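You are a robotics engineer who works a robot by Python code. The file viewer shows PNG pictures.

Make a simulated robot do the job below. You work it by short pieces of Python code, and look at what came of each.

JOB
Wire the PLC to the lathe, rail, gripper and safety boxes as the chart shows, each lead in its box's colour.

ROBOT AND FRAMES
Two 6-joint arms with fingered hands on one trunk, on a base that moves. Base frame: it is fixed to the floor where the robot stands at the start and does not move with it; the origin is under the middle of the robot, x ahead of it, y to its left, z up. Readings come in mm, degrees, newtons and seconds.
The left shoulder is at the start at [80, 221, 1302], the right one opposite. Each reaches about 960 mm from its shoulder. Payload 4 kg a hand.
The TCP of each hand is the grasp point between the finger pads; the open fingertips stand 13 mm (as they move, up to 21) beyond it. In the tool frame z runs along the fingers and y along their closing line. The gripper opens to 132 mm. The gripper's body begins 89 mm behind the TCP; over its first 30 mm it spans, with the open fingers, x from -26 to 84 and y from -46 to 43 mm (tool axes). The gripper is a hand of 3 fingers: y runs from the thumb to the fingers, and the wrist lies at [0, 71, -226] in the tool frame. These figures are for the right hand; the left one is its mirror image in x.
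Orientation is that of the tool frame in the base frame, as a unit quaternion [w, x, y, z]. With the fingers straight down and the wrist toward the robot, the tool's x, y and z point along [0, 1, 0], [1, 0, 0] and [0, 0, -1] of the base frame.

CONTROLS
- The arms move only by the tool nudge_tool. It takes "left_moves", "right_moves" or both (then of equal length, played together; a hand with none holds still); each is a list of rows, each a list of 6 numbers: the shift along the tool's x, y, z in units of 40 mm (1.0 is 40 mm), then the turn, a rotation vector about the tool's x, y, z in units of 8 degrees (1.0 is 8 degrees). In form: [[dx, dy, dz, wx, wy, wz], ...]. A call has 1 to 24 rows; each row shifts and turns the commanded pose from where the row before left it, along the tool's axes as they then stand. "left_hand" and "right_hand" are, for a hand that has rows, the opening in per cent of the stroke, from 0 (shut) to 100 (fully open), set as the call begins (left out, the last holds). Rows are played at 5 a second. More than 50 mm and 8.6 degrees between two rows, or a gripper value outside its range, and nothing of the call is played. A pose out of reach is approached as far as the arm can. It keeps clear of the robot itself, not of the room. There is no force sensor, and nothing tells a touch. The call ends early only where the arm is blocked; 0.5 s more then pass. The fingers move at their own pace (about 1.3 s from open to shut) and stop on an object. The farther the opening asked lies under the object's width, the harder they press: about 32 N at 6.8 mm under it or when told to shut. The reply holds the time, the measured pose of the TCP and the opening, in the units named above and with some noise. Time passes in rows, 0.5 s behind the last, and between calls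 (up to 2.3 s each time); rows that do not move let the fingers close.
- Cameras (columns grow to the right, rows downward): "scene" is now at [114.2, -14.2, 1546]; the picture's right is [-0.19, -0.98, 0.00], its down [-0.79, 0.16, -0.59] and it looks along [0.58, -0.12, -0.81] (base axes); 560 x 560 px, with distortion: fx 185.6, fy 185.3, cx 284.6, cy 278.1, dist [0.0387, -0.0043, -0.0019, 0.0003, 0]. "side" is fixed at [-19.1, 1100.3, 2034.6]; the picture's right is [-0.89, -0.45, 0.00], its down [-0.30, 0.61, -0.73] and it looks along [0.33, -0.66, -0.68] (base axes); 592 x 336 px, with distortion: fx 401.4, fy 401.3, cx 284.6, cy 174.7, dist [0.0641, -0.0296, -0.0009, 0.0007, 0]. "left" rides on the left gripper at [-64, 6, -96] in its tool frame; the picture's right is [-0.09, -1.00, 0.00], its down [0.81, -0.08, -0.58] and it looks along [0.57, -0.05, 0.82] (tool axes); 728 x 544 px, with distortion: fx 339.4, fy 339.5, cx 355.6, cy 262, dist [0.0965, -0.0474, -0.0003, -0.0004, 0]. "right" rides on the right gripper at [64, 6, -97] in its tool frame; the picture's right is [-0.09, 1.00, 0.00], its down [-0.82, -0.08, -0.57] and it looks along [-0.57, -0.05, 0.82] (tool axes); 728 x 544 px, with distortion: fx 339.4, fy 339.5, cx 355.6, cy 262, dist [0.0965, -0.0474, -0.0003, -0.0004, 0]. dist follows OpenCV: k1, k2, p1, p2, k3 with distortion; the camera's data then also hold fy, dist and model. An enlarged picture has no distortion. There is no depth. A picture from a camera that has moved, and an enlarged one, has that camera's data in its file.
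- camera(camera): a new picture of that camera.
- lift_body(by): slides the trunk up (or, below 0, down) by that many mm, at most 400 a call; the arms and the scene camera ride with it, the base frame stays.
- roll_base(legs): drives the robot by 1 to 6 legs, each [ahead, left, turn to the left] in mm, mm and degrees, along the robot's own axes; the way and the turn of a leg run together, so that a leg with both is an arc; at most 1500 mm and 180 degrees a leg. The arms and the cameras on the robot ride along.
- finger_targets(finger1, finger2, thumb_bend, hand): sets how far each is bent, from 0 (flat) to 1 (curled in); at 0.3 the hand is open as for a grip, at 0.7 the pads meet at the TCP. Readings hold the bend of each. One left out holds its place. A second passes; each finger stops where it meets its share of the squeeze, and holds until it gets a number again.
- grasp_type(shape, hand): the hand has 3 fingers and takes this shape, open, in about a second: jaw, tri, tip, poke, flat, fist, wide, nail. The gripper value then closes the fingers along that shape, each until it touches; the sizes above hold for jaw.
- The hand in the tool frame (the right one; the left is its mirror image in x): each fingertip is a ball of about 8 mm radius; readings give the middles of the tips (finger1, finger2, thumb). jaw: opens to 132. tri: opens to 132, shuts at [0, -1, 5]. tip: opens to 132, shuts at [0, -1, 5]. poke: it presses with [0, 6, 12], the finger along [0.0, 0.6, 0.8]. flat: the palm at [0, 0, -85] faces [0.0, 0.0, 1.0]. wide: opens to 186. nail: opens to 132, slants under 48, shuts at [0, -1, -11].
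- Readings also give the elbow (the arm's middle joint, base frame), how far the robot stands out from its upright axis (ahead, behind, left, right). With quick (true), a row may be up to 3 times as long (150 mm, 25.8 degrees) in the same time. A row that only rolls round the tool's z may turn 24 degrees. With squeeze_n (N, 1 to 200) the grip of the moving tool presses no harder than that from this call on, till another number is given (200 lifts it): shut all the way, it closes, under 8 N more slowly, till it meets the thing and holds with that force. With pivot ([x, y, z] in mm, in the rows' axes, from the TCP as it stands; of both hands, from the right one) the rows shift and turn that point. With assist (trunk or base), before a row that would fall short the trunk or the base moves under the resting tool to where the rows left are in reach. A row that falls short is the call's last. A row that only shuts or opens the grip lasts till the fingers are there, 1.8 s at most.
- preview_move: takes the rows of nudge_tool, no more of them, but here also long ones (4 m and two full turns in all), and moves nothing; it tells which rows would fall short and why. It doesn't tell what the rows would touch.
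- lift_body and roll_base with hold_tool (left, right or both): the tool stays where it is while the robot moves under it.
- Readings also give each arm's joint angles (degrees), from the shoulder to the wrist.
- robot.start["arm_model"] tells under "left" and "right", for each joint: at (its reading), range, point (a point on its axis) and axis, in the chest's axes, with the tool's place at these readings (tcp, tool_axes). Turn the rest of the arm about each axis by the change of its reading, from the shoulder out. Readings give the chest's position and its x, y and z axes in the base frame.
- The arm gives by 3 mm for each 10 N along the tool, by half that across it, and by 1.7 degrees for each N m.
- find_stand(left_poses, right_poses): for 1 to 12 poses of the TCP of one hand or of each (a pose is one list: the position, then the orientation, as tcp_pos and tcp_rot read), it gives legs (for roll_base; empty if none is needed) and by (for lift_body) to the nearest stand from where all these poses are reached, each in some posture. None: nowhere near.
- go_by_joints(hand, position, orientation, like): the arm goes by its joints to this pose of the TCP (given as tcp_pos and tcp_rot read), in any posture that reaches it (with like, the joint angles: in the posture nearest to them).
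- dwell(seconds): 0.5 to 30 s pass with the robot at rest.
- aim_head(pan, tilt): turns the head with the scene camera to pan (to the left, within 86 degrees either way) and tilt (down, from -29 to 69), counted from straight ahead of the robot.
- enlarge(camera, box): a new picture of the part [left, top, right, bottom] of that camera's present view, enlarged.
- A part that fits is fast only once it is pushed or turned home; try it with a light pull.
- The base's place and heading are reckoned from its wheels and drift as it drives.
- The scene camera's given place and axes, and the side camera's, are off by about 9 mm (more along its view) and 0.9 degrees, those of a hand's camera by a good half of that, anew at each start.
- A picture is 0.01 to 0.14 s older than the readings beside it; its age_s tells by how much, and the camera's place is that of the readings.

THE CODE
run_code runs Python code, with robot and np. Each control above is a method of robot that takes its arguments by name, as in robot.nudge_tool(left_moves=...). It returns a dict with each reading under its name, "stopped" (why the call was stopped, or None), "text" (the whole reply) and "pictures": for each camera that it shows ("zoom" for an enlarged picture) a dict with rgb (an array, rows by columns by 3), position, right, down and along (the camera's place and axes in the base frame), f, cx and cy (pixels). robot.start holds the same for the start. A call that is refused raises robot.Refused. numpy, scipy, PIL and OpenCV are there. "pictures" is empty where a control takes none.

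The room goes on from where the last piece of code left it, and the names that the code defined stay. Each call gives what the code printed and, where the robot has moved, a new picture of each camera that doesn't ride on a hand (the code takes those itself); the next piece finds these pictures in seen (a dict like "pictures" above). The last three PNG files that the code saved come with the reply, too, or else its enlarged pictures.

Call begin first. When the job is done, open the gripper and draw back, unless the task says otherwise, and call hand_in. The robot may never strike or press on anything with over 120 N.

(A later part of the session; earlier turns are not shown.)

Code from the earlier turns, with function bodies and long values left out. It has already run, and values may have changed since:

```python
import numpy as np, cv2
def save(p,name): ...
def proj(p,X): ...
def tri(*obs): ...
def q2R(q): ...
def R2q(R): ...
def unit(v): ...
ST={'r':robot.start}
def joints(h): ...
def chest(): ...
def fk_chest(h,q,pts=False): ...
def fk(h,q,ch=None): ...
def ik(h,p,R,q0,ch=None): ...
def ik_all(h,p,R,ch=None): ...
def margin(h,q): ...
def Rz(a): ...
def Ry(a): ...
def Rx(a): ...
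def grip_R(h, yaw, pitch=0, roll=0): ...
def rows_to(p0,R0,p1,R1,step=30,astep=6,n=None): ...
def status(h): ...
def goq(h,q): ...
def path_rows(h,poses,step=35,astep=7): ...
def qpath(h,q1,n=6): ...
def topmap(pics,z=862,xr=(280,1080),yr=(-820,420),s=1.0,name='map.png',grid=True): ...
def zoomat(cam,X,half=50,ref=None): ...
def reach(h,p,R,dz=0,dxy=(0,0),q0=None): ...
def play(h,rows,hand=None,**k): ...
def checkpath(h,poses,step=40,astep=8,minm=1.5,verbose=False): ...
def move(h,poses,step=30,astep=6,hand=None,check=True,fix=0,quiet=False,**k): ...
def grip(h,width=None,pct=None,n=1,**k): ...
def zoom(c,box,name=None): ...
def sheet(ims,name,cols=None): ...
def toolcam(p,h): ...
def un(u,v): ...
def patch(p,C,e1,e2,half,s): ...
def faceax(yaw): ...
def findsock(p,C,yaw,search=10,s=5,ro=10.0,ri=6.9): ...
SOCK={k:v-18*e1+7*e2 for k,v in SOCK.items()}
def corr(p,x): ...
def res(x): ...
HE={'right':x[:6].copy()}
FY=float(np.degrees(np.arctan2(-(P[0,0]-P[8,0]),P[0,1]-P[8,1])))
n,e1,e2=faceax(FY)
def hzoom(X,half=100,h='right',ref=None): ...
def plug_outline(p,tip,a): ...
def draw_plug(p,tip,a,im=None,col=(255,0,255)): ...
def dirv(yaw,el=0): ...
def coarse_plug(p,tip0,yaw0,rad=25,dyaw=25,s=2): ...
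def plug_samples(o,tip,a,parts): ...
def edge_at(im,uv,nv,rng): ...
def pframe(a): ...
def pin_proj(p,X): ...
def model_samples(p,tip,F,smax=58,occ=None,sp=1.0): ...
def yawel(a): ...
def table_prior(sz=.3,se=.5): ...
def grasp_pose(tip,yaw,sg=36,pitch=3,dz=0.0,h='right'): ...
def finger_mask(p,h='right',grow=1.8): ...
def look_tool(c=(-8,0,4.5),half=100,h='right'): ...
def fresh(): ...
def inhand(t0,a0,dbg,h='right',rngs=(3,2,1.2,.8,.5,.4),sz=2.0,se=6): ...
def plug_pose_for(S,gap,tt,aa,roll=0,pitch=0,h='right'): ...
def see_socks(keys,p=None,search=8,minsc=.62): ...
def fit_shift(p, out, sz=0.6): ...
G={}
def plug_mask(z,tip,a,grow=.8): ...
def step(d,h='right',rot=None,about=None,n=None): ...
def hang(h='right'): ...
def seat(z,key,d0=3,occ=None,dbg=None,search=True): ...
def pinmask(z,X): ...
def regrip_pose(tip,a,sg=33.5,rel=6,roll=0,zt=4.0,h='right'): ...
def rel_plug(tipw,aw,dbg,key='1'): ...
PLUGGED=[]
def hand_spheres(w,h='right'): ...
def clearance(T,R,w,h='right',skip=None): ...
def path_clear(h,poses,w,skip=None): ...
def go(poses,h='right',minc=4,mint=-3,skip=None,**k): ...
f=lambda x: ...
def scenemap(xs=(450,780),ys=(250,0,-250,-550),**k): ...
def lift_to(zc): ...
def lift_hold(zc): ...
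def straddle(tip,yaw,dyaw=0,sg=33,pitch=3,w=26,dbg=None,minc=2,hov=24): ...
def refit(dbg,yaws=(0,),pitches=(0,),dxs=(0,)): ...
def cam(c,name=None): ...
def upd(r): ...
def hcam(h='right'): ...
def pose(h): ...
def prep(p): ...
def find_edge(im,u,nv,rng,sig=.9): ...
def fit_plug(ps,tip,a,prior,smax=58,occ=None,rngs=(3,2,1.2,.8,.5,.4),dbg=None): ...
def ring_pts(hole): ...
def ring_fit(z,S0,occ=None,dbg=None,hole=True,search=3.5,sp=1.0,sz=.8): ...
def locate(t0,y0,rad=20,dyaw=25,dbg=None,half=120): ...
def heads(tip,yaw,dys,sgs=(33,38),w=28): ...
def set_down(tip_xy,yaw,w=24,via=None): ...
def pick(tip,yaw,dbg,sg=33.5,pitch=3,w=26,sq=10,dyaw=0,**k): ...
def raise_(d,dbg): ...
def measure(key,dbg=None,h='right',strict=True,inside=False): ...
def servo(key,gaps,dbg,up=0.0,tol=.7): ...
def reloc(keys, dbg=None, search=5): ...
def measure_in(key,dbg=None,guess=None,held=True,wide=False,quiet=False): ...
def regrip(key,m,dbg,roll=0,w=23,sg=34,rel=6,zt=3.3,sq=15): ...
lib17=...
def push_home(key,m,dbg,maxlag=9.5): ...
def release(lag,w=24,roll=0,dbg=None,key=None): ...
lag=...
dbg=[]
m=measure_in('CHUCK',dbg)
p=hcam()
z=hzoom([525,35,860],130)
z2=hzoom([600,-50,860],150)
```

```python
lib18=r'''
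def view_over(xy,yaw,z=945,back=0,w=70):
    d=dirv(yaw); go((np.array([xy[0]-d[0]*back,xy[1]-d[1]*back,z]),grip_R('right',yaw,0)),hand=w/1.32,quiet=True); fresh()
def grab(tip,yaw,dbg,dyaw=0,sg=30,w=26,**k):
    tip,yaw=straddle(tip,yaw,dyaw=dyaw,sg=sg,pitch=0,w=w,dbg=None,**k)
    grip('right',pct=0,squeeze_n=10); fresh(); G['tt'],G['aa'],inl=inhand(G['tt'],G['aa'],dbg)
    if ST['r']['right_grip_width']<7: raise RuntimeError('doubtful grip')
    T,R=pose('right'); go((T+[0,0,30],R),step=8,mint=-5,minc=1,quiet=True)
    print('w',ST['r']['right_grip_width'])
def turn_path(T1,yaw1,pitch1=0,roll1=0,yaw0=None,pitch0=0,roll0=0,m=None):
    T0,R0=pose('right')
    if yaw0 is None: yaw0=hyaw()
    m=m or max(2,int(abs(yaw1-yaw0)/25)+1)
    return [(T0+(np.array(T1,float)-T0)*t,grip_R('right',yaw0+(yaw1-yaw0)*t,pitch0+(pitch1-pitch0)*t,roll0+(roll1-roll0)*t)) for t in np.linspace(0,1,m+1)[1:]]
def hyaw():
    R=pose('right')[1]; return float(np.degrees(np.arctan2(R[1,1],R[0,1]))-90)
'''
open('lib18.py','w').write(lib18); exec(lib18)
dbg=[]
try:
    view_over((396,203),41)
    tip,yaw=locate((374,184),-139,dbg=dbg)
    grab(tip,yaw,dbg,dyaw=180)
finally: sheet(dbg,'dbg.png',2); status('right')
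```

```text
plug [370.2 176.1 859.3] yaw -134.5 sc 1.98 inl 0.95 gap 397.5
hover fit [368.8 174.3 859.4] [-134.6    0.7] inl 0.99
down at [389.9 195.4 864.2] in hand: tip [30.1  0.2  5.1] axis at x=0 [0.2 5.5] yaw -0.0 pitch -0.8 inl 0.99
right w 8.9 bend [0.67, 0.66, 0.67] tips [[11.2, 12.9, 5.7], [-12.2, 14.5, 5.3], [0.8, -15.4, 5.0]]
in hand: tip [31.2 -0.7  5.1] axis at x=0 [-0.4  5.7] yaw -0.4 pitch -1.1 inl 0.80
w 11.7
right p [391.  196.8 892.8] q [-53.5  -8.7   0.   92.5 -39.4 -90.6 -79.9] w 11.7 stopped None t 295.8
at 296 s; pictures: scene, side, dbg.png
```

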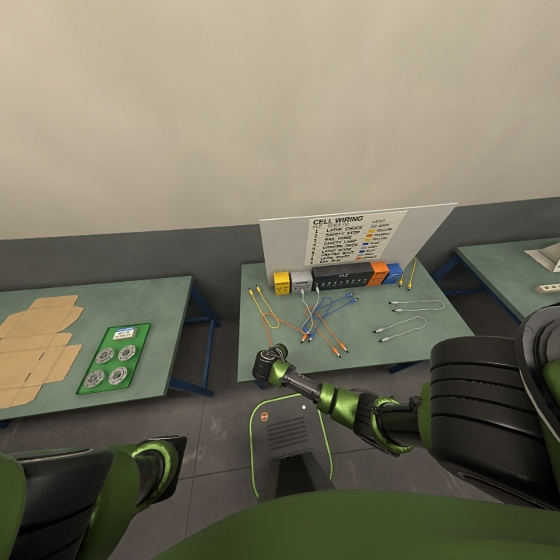

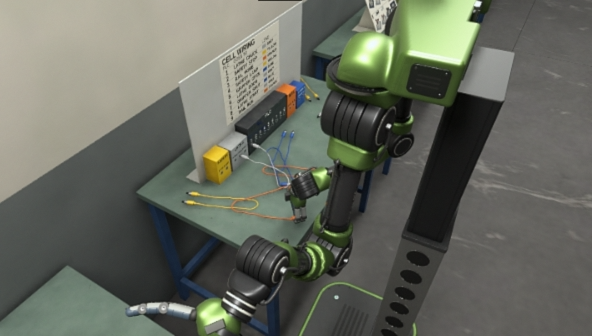

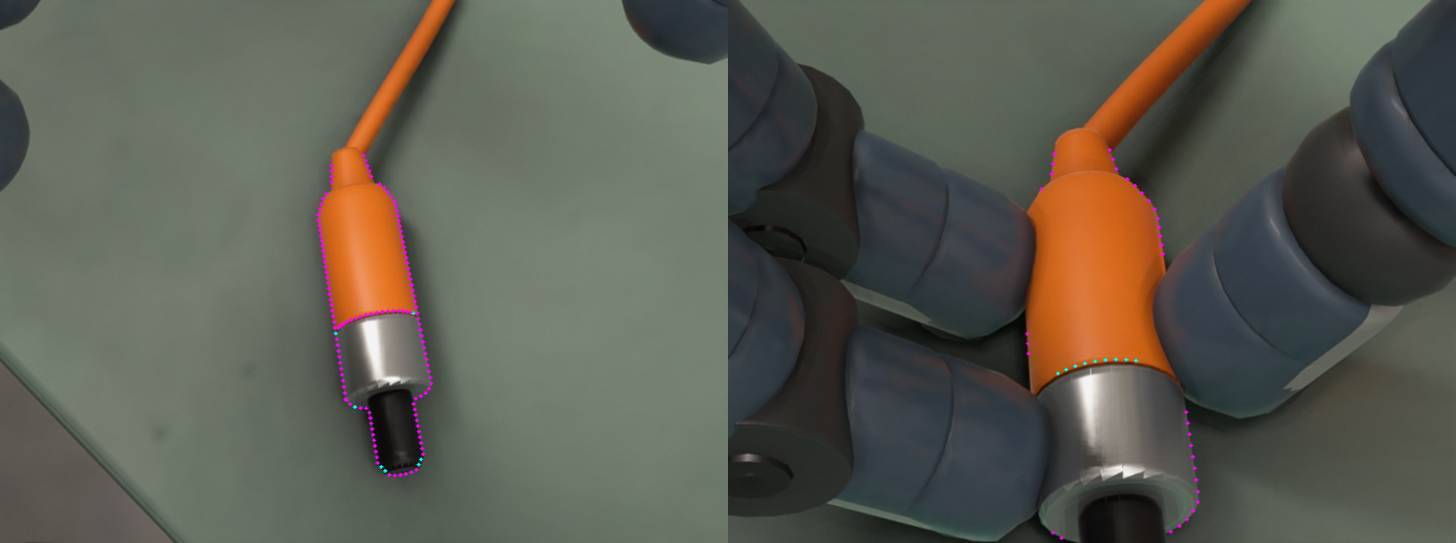

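```python
go([(np.array([440,260,1050.]),grip_R('right',50,5)),(np.array([540,330,1220.]),grip_R('right',55,25))],step=25); fresh()
a_=zoom('side',[150,100,390,300]); b_=zoomat('scene',[540,150,900],60)
sheet([a_,b_],'dbg.png'); status('right')
```

```text
right at [ 540.   326.9 1219.1] err [ 0.  -3.1 -0.9] ang 0.15 q [ -47.   15.    0.  119.  -37. -101. -107.] w 11.7
right p [ 540.1  327.3 1219.3] q [ -47.4   14.6    0.   119.   -37.2 -100.7 -106.5] w 11.7 stopped None t 300.4
at 301 s; pictures: scene, side, dbg.png
```

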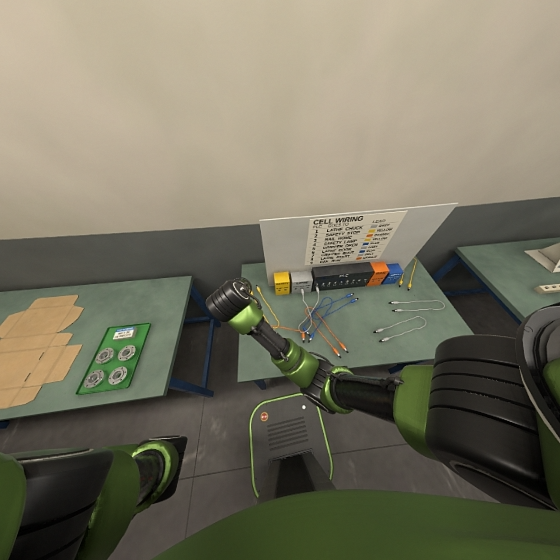

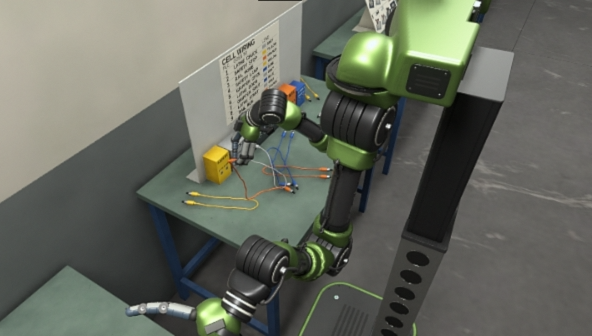

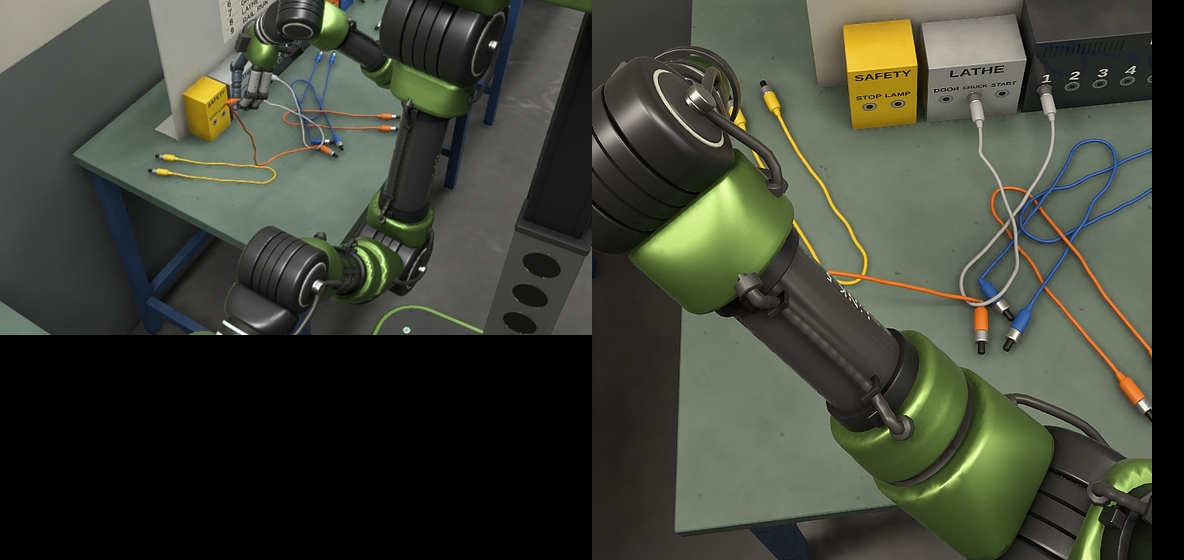

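```python
ims=[]
for P_,pi in (([590,330,1300.],35),([610,330,1360.],42)):
    go((np.array(P_),grip_R('right',55,pi)),step=15); fresh()
    ims+=[zoom('side',[170,90,370,260]),zoomat('scene',[560,80,880],47)]
sheet(ims,'dbg.png',2)
```

```text
right at [ 591.   330.6 1301.9] err [1.  0.6 1.9] ang 0.22 q [ -42.   22.    0.  122.  -32.  -99. -108.] w 11.1
right at [ 609.2  330.2 1359.5] err [-0.8  0.2 -0.5] ang 0.33 q [ -39.   26.    0.  124.  -29.  -99. -109.] w 11.1
at 306 s; pictures: scene, side, dbg.png
```

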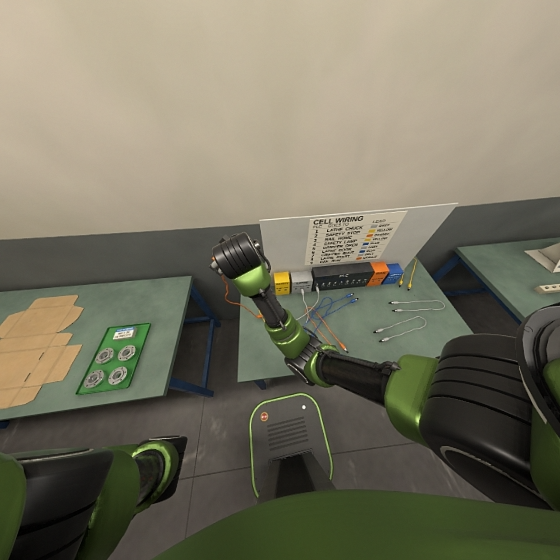

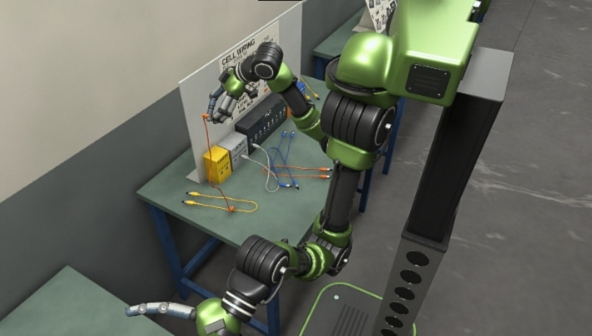

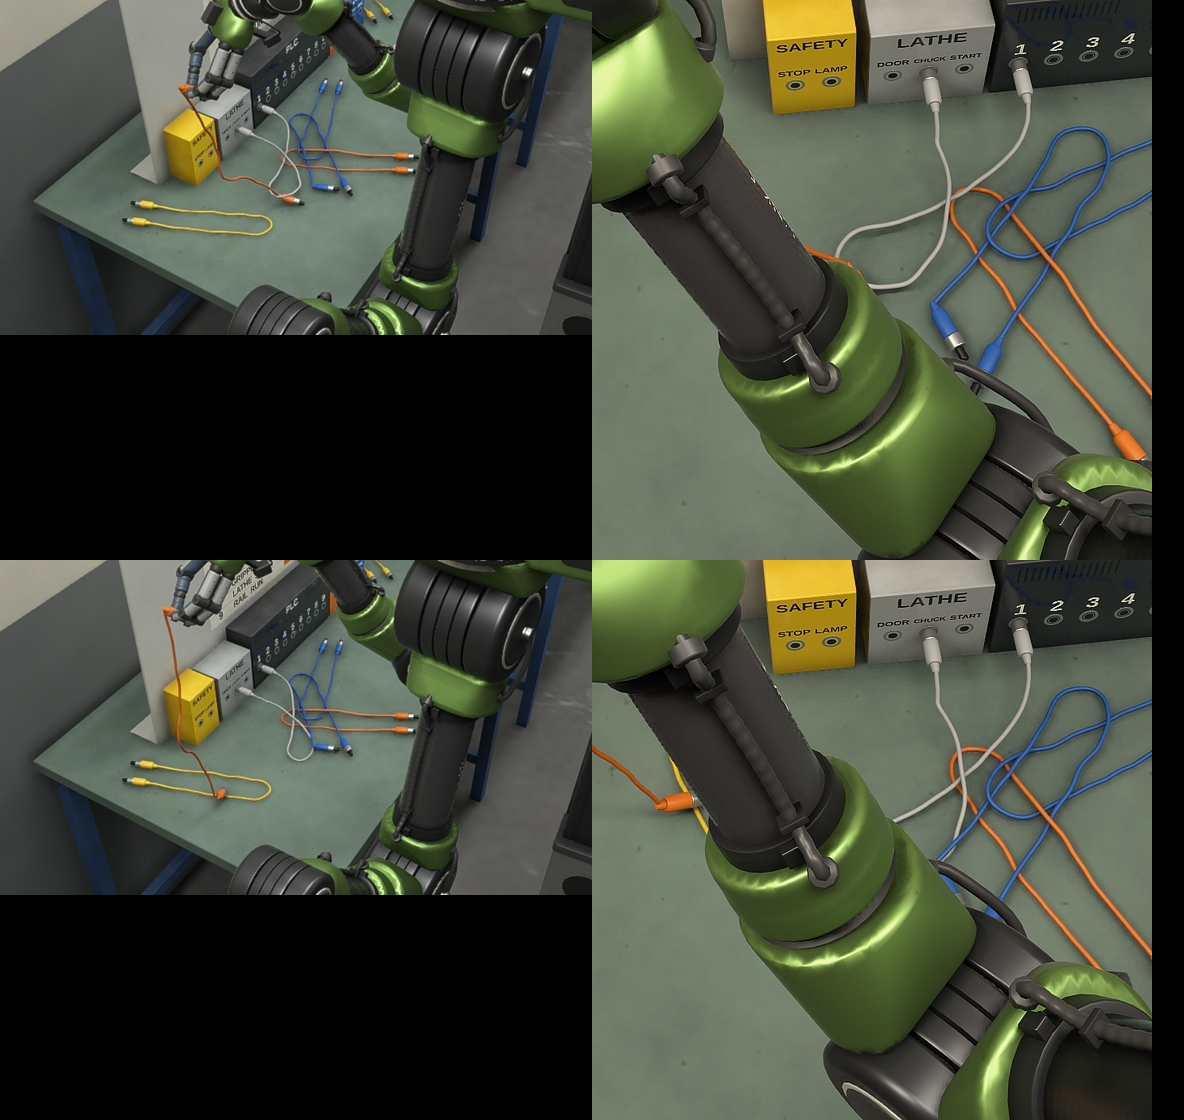

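```python
X,err=tri((ims[2],(220,234)),(corr(ims[3],HE['scene']),(88,242))); print(X,err,pose('right')[0])
W=[(np.array([500,230,1370.]),grip_R('right',50,50))]
for w in W: print(ik('right',w[0],w[1],joints('right')))
W=[(np.array([470,200,1375.]),grip_R('right',50,55))]
for w in W: print(ik('right',w[0],w[1],joints('right')))
```

```text
[632.9 255.6 886.3] [0.2, 0.2] [ 609.1  330.4 1359.6]
(array([ -40.1,   12.1,    0. ,  147. ,  -34. , -104.3, -106.5]), 31.25015910018186)
(array([ -40. ,    8.9,    0. ,  147. ,  -34.2, -100. , -102.5]), 79.47796470616058)
at 307 s; pictures: none, as the robot has not moved
```

```python
for yw,pi in ((70,30),(80,20),(85,25),(90,10),(95,15)):
    print(yw,pi,ik('right',np.array([470,190,1360.]),grip_R('right',yw,pi),joints('right')))
```

```text
70 30 (array([ -28. ,   16.2,    0. ,  147. ,  -13.6, -115. , -132.9]), 38.11444251801036)
80 20 (array([ -29.4,   15.8,    0. ,  147. ,  -13. , -115. , -144.3]), 42.82939348047739)
85 25 (array([ -23.6,   16.5,    0. ,  147. ,   -0.4, -115. , -142.8]), 32.764404893816256)
90 10 (array([ -32.9,   16.6,    0. ,  145.4,  -15.9, -115. , -156.7]), 54.33398962272015)
95 15 (array([ -27.3,   16.5,    0. ,  146.5,   -3.2, -115. , -154.9]), 46.11122692899013)
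at 307 s; pictures: none, as the robot has not moved
```

```python
def base_to(x,y,hold=None):
    bx,by,bh=ST['r']['robot x, y, heading']; d=Rz(-bh)@[x-bx,y-by,0]
    k={'hold_tool':hold} if hold else {}
    r=upd(robot.roll_base(legs=[[float(d[0]),float(d[1]),float(-bh) if abs(bh)>.3 else 0.]],**k)); print('base',r['robot x, y, heading'],r['stopped'])
base_to(-85,90); fresh(); status('right')
T,R=pose('right')
go([(T+[0,10,-50],grip_R('right',55,38)),(np.array([450,300,1150.]),grip_R('right',60,20)),(np.array([430,320,1020.]),grip_R('right',65,5))],step=20); fresh()
sheet([zoom('side',[150,130,370,300]),zoomat('scene',[450,220,880],47)],'dbg.png'); status('right')
```

```text
base [-90.3, 87.1, 0.1] None
right p [ 450.7  208.9 1359.2] q [ -39.4   26.2    0.   124.2  -29.3  -99.3 -108.6] w 10.6 stopped None t 310.0
right at [ 428.7  320.8 1020.2] err [-1.3  0.8  0.2] ang 0.31 q [-52.  34.   0.  57. -38. -78. -97.] w 9.7
right p [ 428.8  321.1 1020. ] q [-51.9  34.2   0.   56.6 -38.5 -78.1 -97.4] w 9.7 stopped None t 315.6
at 316 s; pictures: scene, side, dbg.png
```

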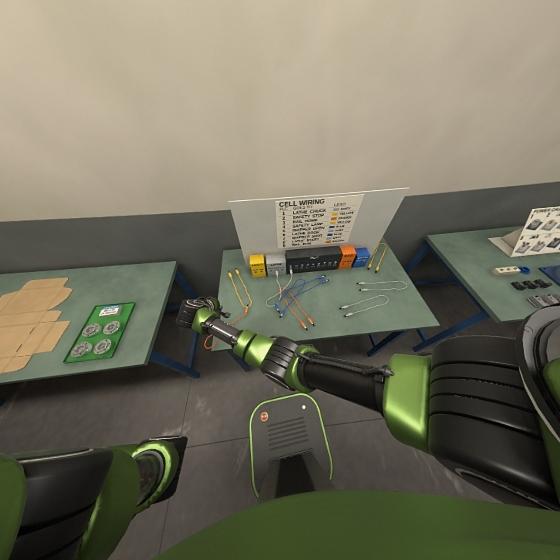

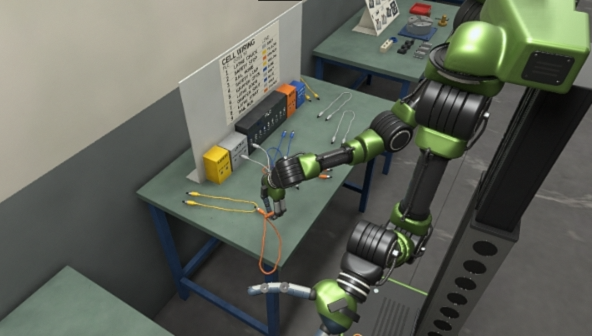

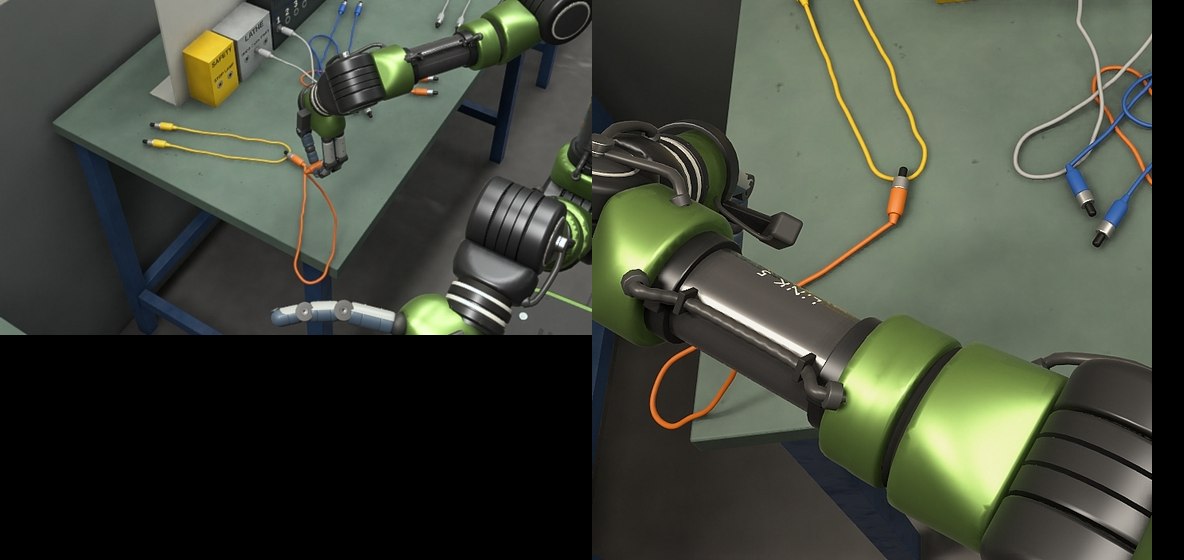

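```python
go([(np.array([435,220,940.]),grip_R('right',70,0)),(np.array([420,110,885.]),grip_R('right',75,0))],step=20); fresh()
sheet([zoom('side',[150,130,370,300]),zoomat('scene',[450,220,880],47)],'dbg.png'); status('right')
```

```text
right at [420.2 108.5 884.5] err [ 0.2 -1.5 -0.5] ang 0.59 q [ -36.   11.    0.   69.  -37.  -58. -115.] w 9.7
right p [420.4 108.4 884.6] q [ -35.8   11.2    0.    68.7  -36.8  -58.1 -114.9] w 9.7 stopped None t 319.5
at 319 s; pictures: scene, side, dbg.png
```

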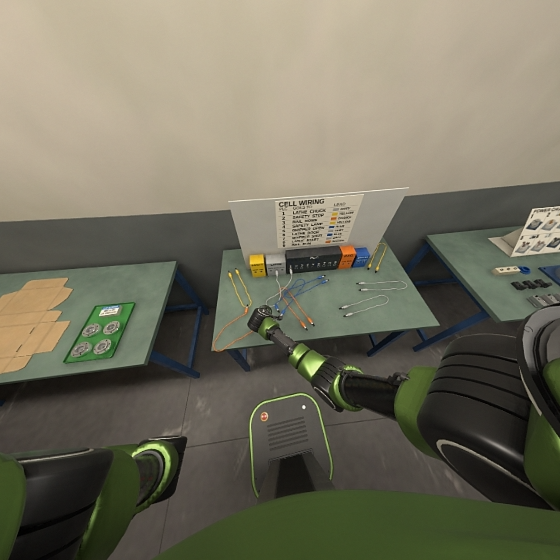

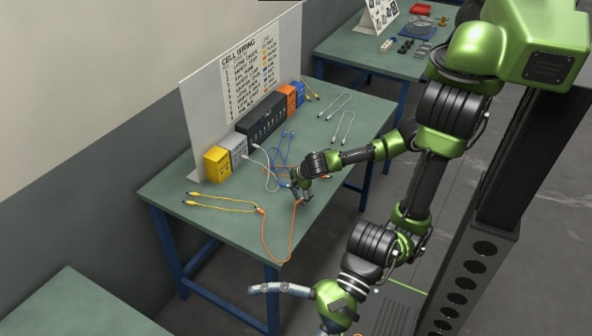

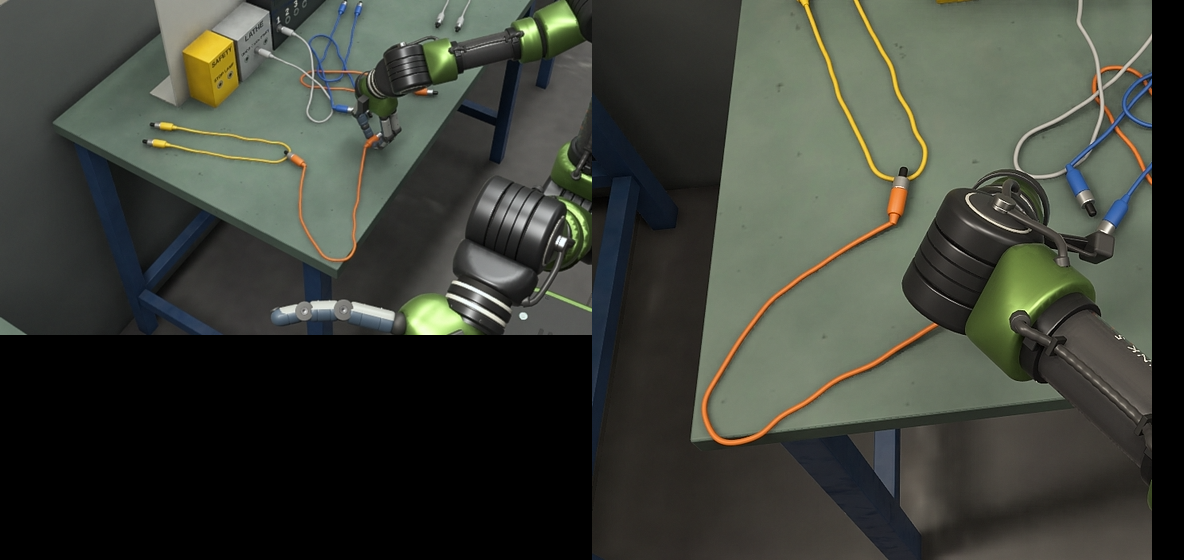

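```python
def put_down(xy,yaw,w=28,up=70):
    R=grip_R('right',yaw,0)
    go([(np.array([xy[0],xy[1],880.]),R)],step=15,quiet=True); go((np.array([xy[0],xy[1],866.]),R),step=5,mint=-5,quiet=True)
    grip('right',w); T,R=pose('right'); go([(T+[0,0,16],R),(T+[0,0,up],R)],step=14,mint=-5,quiet=True)
put_down((412,25),75)
go(turn_path([330,-330,1120],10,30)); fresh(); pics=scenemap()
```

```text
right w 27.0 bend [0.62, 0.62, 0.62] tips [[12.1, 21.9, 4.6], [-11.9, 20.8, 4.7], [0.5, -23.1, 3.5]]
right at [ 327.4 -329.6 1120.9] err [-2.6  0.4  0.9] ang 0.46 q [  36.  -16.    0.  132.  -11.  -69. -125.] w 27.3
at 329 s; pictures: scene, side, map.png
```

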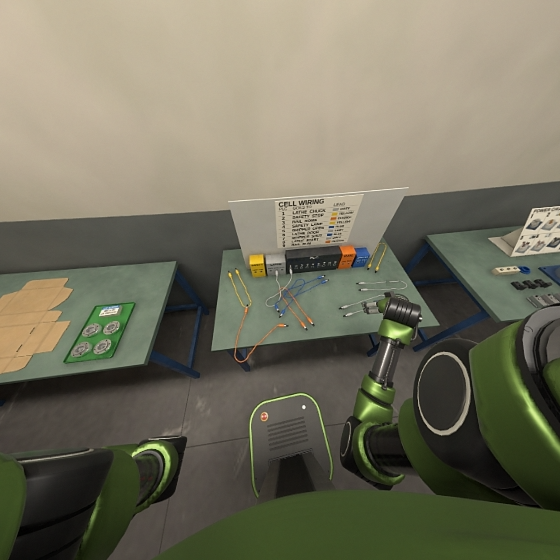

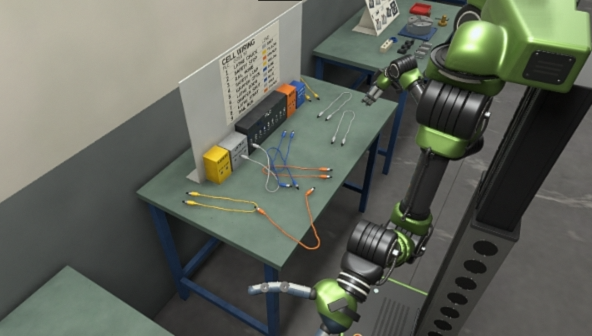

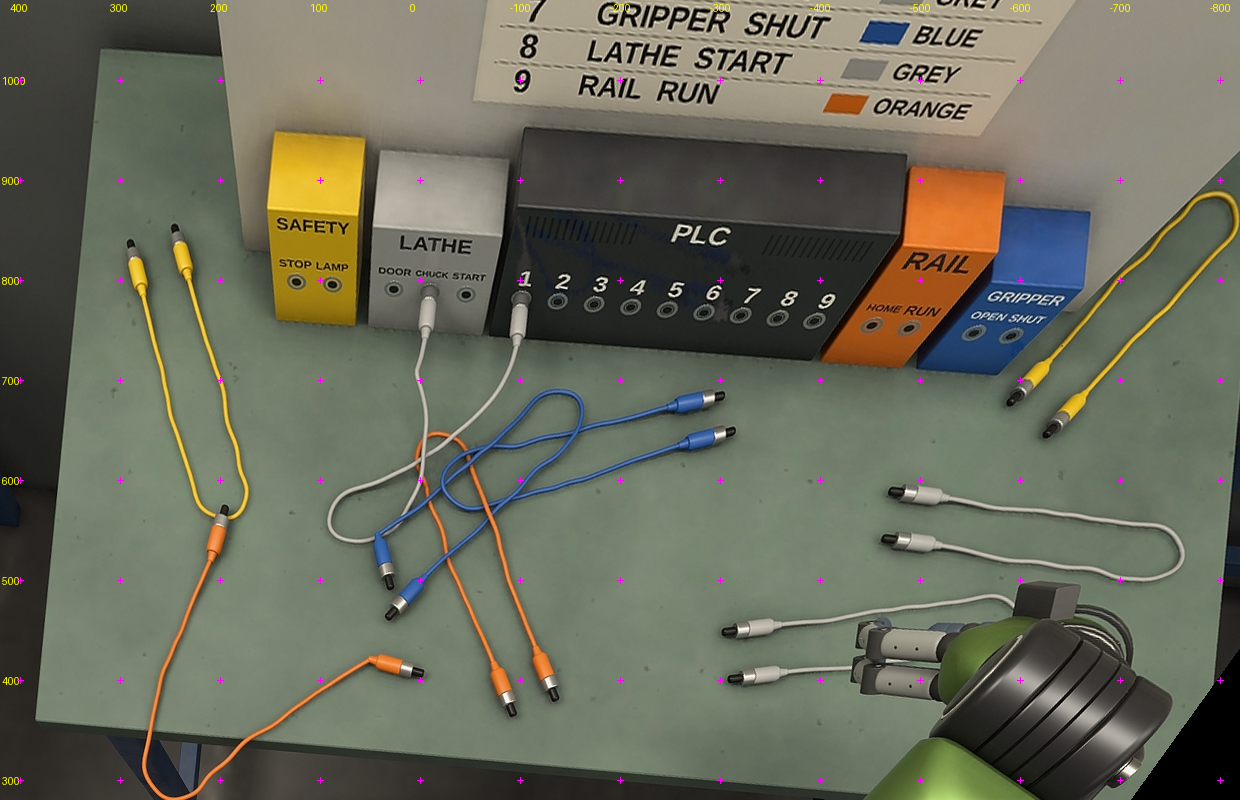

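```python
dbg=[]
try:
    go(turn_path([400,-130,960],17,0,pitch0=30),hand=70/1.32); fresh()
    tip,yaw=locate((380,-135),-163,dbg=dbg)
    grab(tip,yaw,dbg,dyaw=180)
    go([(np.array([470,-110,1050.]),grip_R('right',25,5)),(np.array([570,-70,1220.]),grip_R('right',35,25))],step=25); fresh()
    dbg=[zoom('side',[190,90,390,240]),zoomat('scene',[560,-60,880],47)]
    go([(np.array([590,-70,1320.]),grip_R('right',35,35))],step=15); fresh()
    dbg+=[zoom('side',[190,70,410,240]),zoomat('scene',[560,-60,880],47)]
finally: sheet(dbg,'dbg.png',2); status('right')
```

```text
right at [ 399.1 -132.5  959. ] err [-0.9 -2.5 -1. ] ang 0.40 q [-10.   1.   0.  93. -40. -89. -99.] w 69.4
plug [ 378.1 -138.3  859.7] yaw -157.6 sc 1.64 inl 0.93 gap 365.8
hover fit [ 379.  -138.2  859.7] [-157.5    0.6] inl 0.98
down at [ 406.  -126.2  863.7] in hand: tip [30.5 -0.2  4.8] axis at x=0 [-0.1  5.5] yaw -0.1 pitch -1.2 inl 0.90
right w 8.5 bend [0.67, 0.67, 0.67] tips [[12.2, 13.5, 6.2], [-12.1, 12.6, 5.2], [-0.1, -15.8, 5.2]]
in hand: tip [30.8 -1.2  5.4] axis at x=0 [-1.2  5.8] yaw 0.0 pitch -0.8 inl 1.00
w 11.7
right at [ 567.7  -71.7 1220.8] err [-2.3 -1.7  0.8] ang 0.43 q [  -8.   21.    0.  109.  -25.  -90. -117.] w 11.7
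right at [ 589.3  -70.7 1319.6] err [-0.7 -0.7 -0.4] ang 0.11 q [  -6.   28.    0.  114.  -20.  -94. -117.] w 10.5
right p [ 589.6  -70.4 1319.5] q [  -5.6   28.4    0.   114.1  -20.2  -94.2 -116.7] w 10.5 stopped None t 347.1
at 347 s; pictures: scene, side, dbg.png
```

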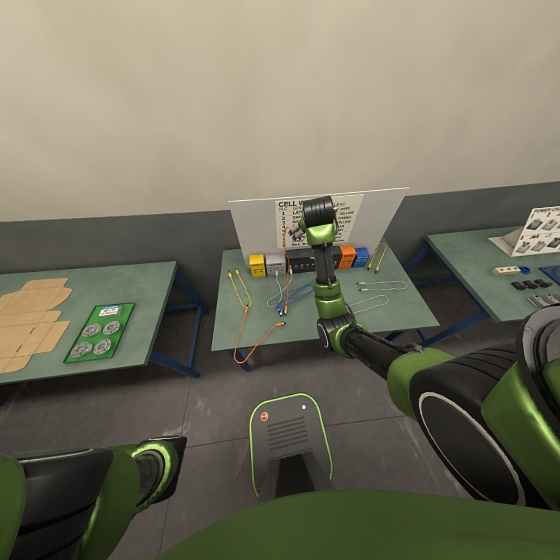

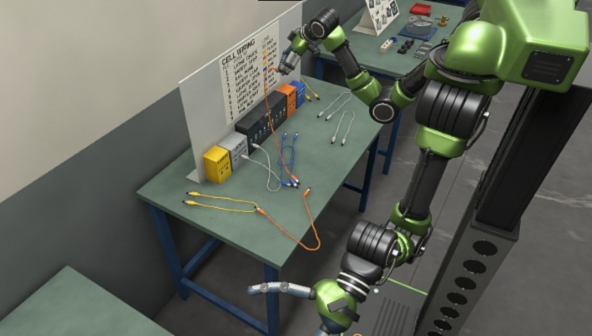

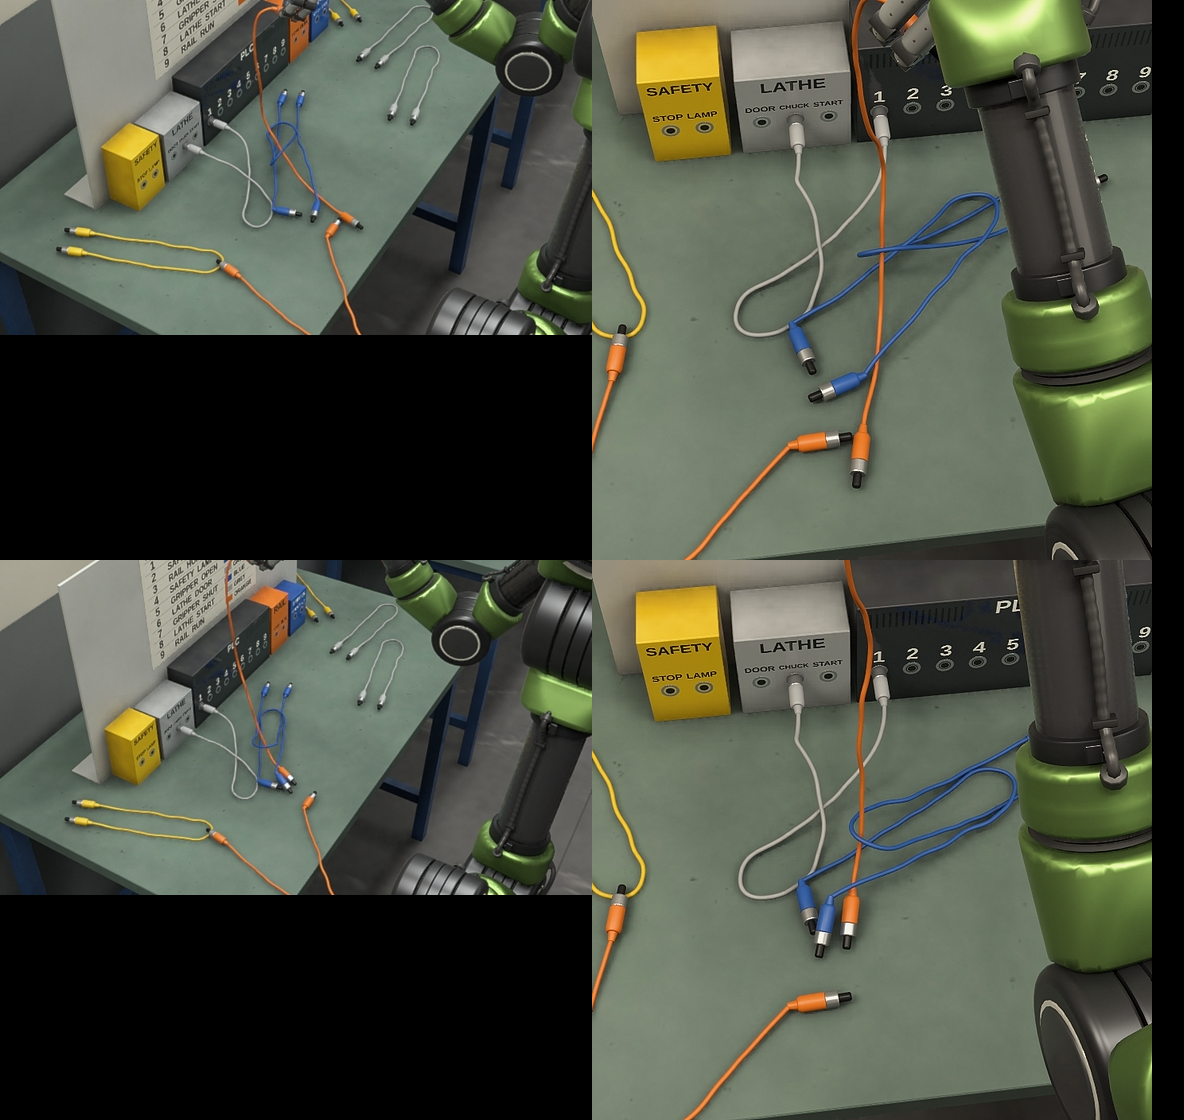

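```python
go([(np.array([590,-90,1410.]),grip_R('right',35,45))],step=15); upd(robot.dwell(seconds=1))
dbg=[zoom('side',[190,70,410,240]),zoomat('scene',[560,-60,880],47)]; sheet(dbg,'dbg.png',2); status('right')
```

```text
right at [ 588.6  -88.9 1411.6] err [-1.4  1.1  1.6] ang 0.08 q [  -1.   34.    0.  120.  -14.  -98. -116.] w 0.1
right p [ 588.7  -89.3 1411.2] q [  -1.    34.     0.   120.5  -13.4  -98.2 -115.7] w 0.1 stopped None t 350.5
at 351 s; pictures: scene, side, dbg.png
```

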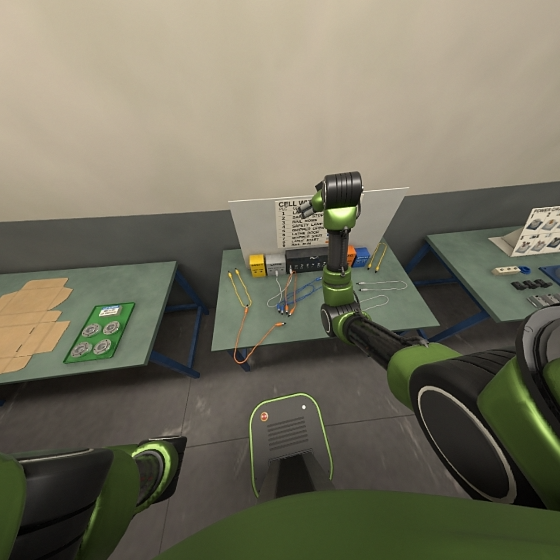

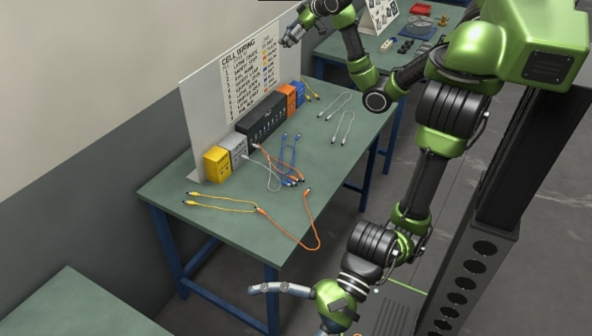

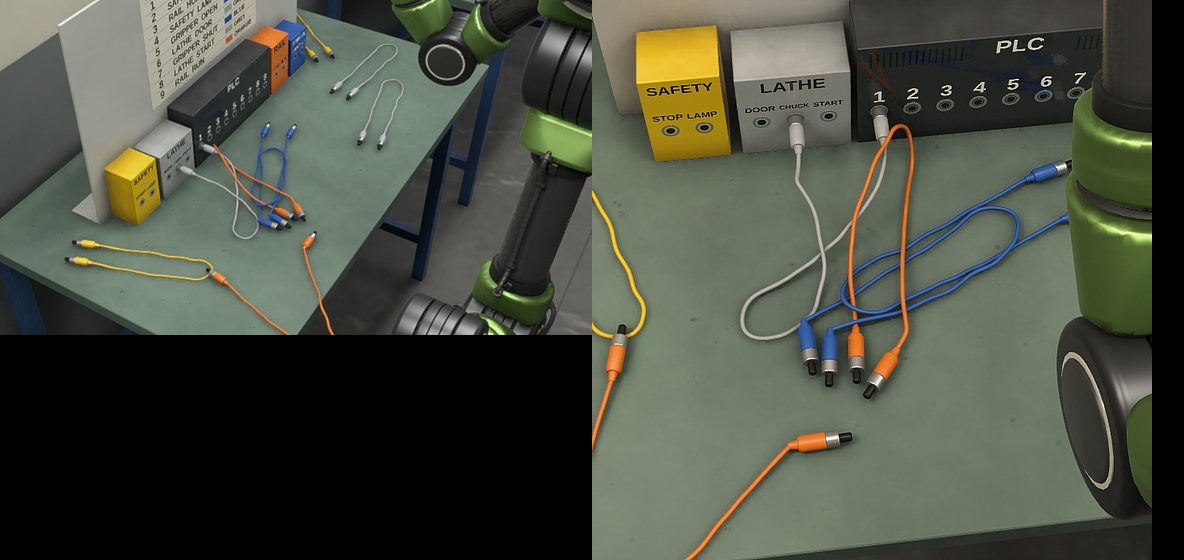

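```python
go([(np.array([560,-100,1200.]),grip_R('right',20,20)),(np.array([540,-80,1000.]),grip_R('right',10,0))],hand=100); fresh()
p=hcam(); z=hzoom([530,-40,860],120); z2=hzoom([610,-130,860],130)
sheet([p['rgb'][::-1,::-1],z['rgb'][::-1,::-1],z2['rgb'][::-1,::-1]],'dbg.png',2); topmap([p],z=857,xr=(430,760),yr=(-340,120),s=2.2)
```

```text
right at [540.2 -81.2 997.2] err [ 0.2 -1.2 -2.8] ang 0.10 q [-13.  27.   0.  65. -40. -93. -89.] w 131.7
at 355 s; pictures: scene, side, dbg.png, map.png
```

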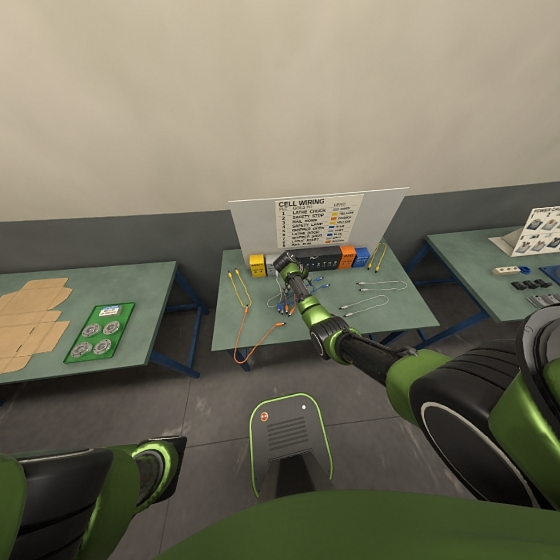

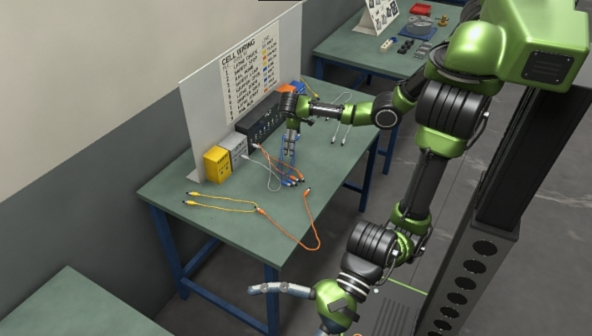

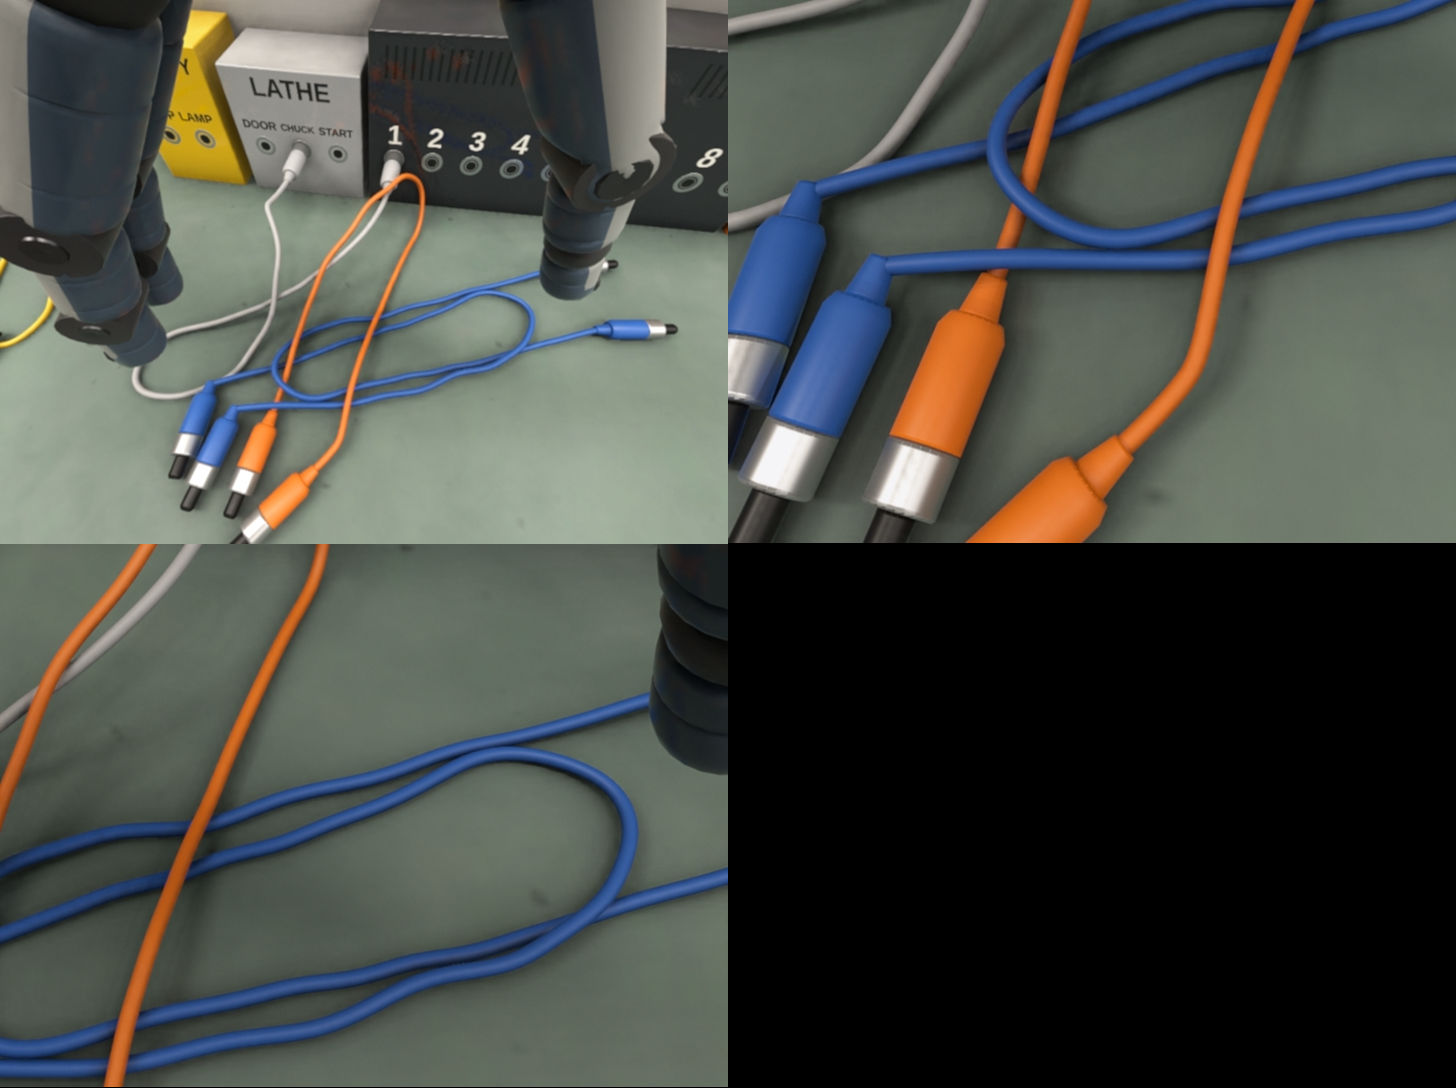

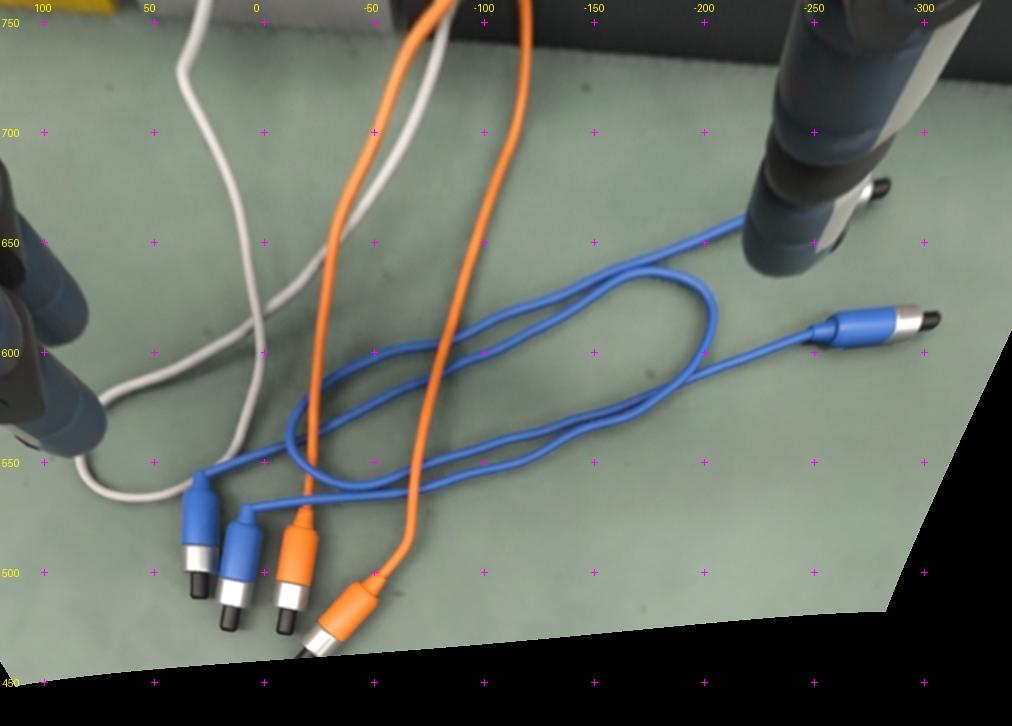

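```python
lib19=r'''
def colmask(im,col):
    im=np.asarray(im).astype(np.float32); r,g,b=im[...,0],im[...,1],im[...,2]
    if col=='orange': return (r>1.45*g)&(r>2*b)&(r>70)
    if col=='blue': return (b>1.35*r)&(b>1.2*g)&(b>75)
    if col=='yellow': return (r>1.8*b)&(g>1.6*b)&(r<1.45*g)&(r>70)
    if col=='grey': return (r>=g*.99)&(np.abs(r-b)<.1*r)&(r>95)
def cable3d(pa,pb,xy,col,zs=(853,940)):
    o=np.array(pa['position']); v=np.array([xy[0],xy[1],857.])-o; Z=np.arange(zs[0],zs[1],.5); X=o+((Z-o[2])/v[2])[:,None]*v
    uv=np.round(proj(pb,X)).astype(int); m=colmask(pb['rgb'],col); H,W=m.shape
    ok=(uv[:,0]>=0)&(uv[:,0]<W)&(uv[:,1]>=0)&(uv[:,1]<H); hit=np.zeros(len(Z),bool); hit[ok]=m[uv[ok,1],uv[ok,0]]
    out=[];i=0
    while i<len(Z):
        if hit[i]:
            j=i
            while j+1<len(Z) and hit[j+1]: j+=1
            out.append(((X[i]+X[j])/2).round(1).tolist()); i=j
        i+=1
    return out
'''
open('lib19.py','w').write(lib19); exec(lib19)
pa=p
go((np.array([590,-190,990.]),grip_R('right',55,5))); fresh(); pb=hcam(); save(pb['rgb'][::-1,::-1],'right.png')
for xy in [(750,-118),(700,-114),(650,-97),(600,-81),(550,-69),(700,-50),(650,-32),(600,-25)]: print(xy,cable3d(pa,pb,xy,'orange'))
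```

```text
right at [ 591.3 -188.5  991.9] err [1.3 1.5 1.9] ang 0.16 q [   4.   24.    0.   69.  -20.  -57. -141.] w 131.7
(750, -118) [[729.3, -116.0, 874.8]]
(700, -114) [[700.7, -114.1, 856.2]]
(650, -97) [[649.8, -97.0, 857.2], [592.3, -95.1, 934.5]]
(600, -81) [[598.3, -81.1, 860.2], [566.8, -83.6, 919.0]]
(550, -69) [[548.9, -69.3, 860.5], [531.9, -74.2, 912.8]]
(700, -50) [[664.7, -56.4, 894.0]]
(650, -32) [[630.1, -38.6, 883.8]]
(600, -25) [[595.2, -27.5, 866.0]]
at 357 s; pictures: scene, side, right.png
```

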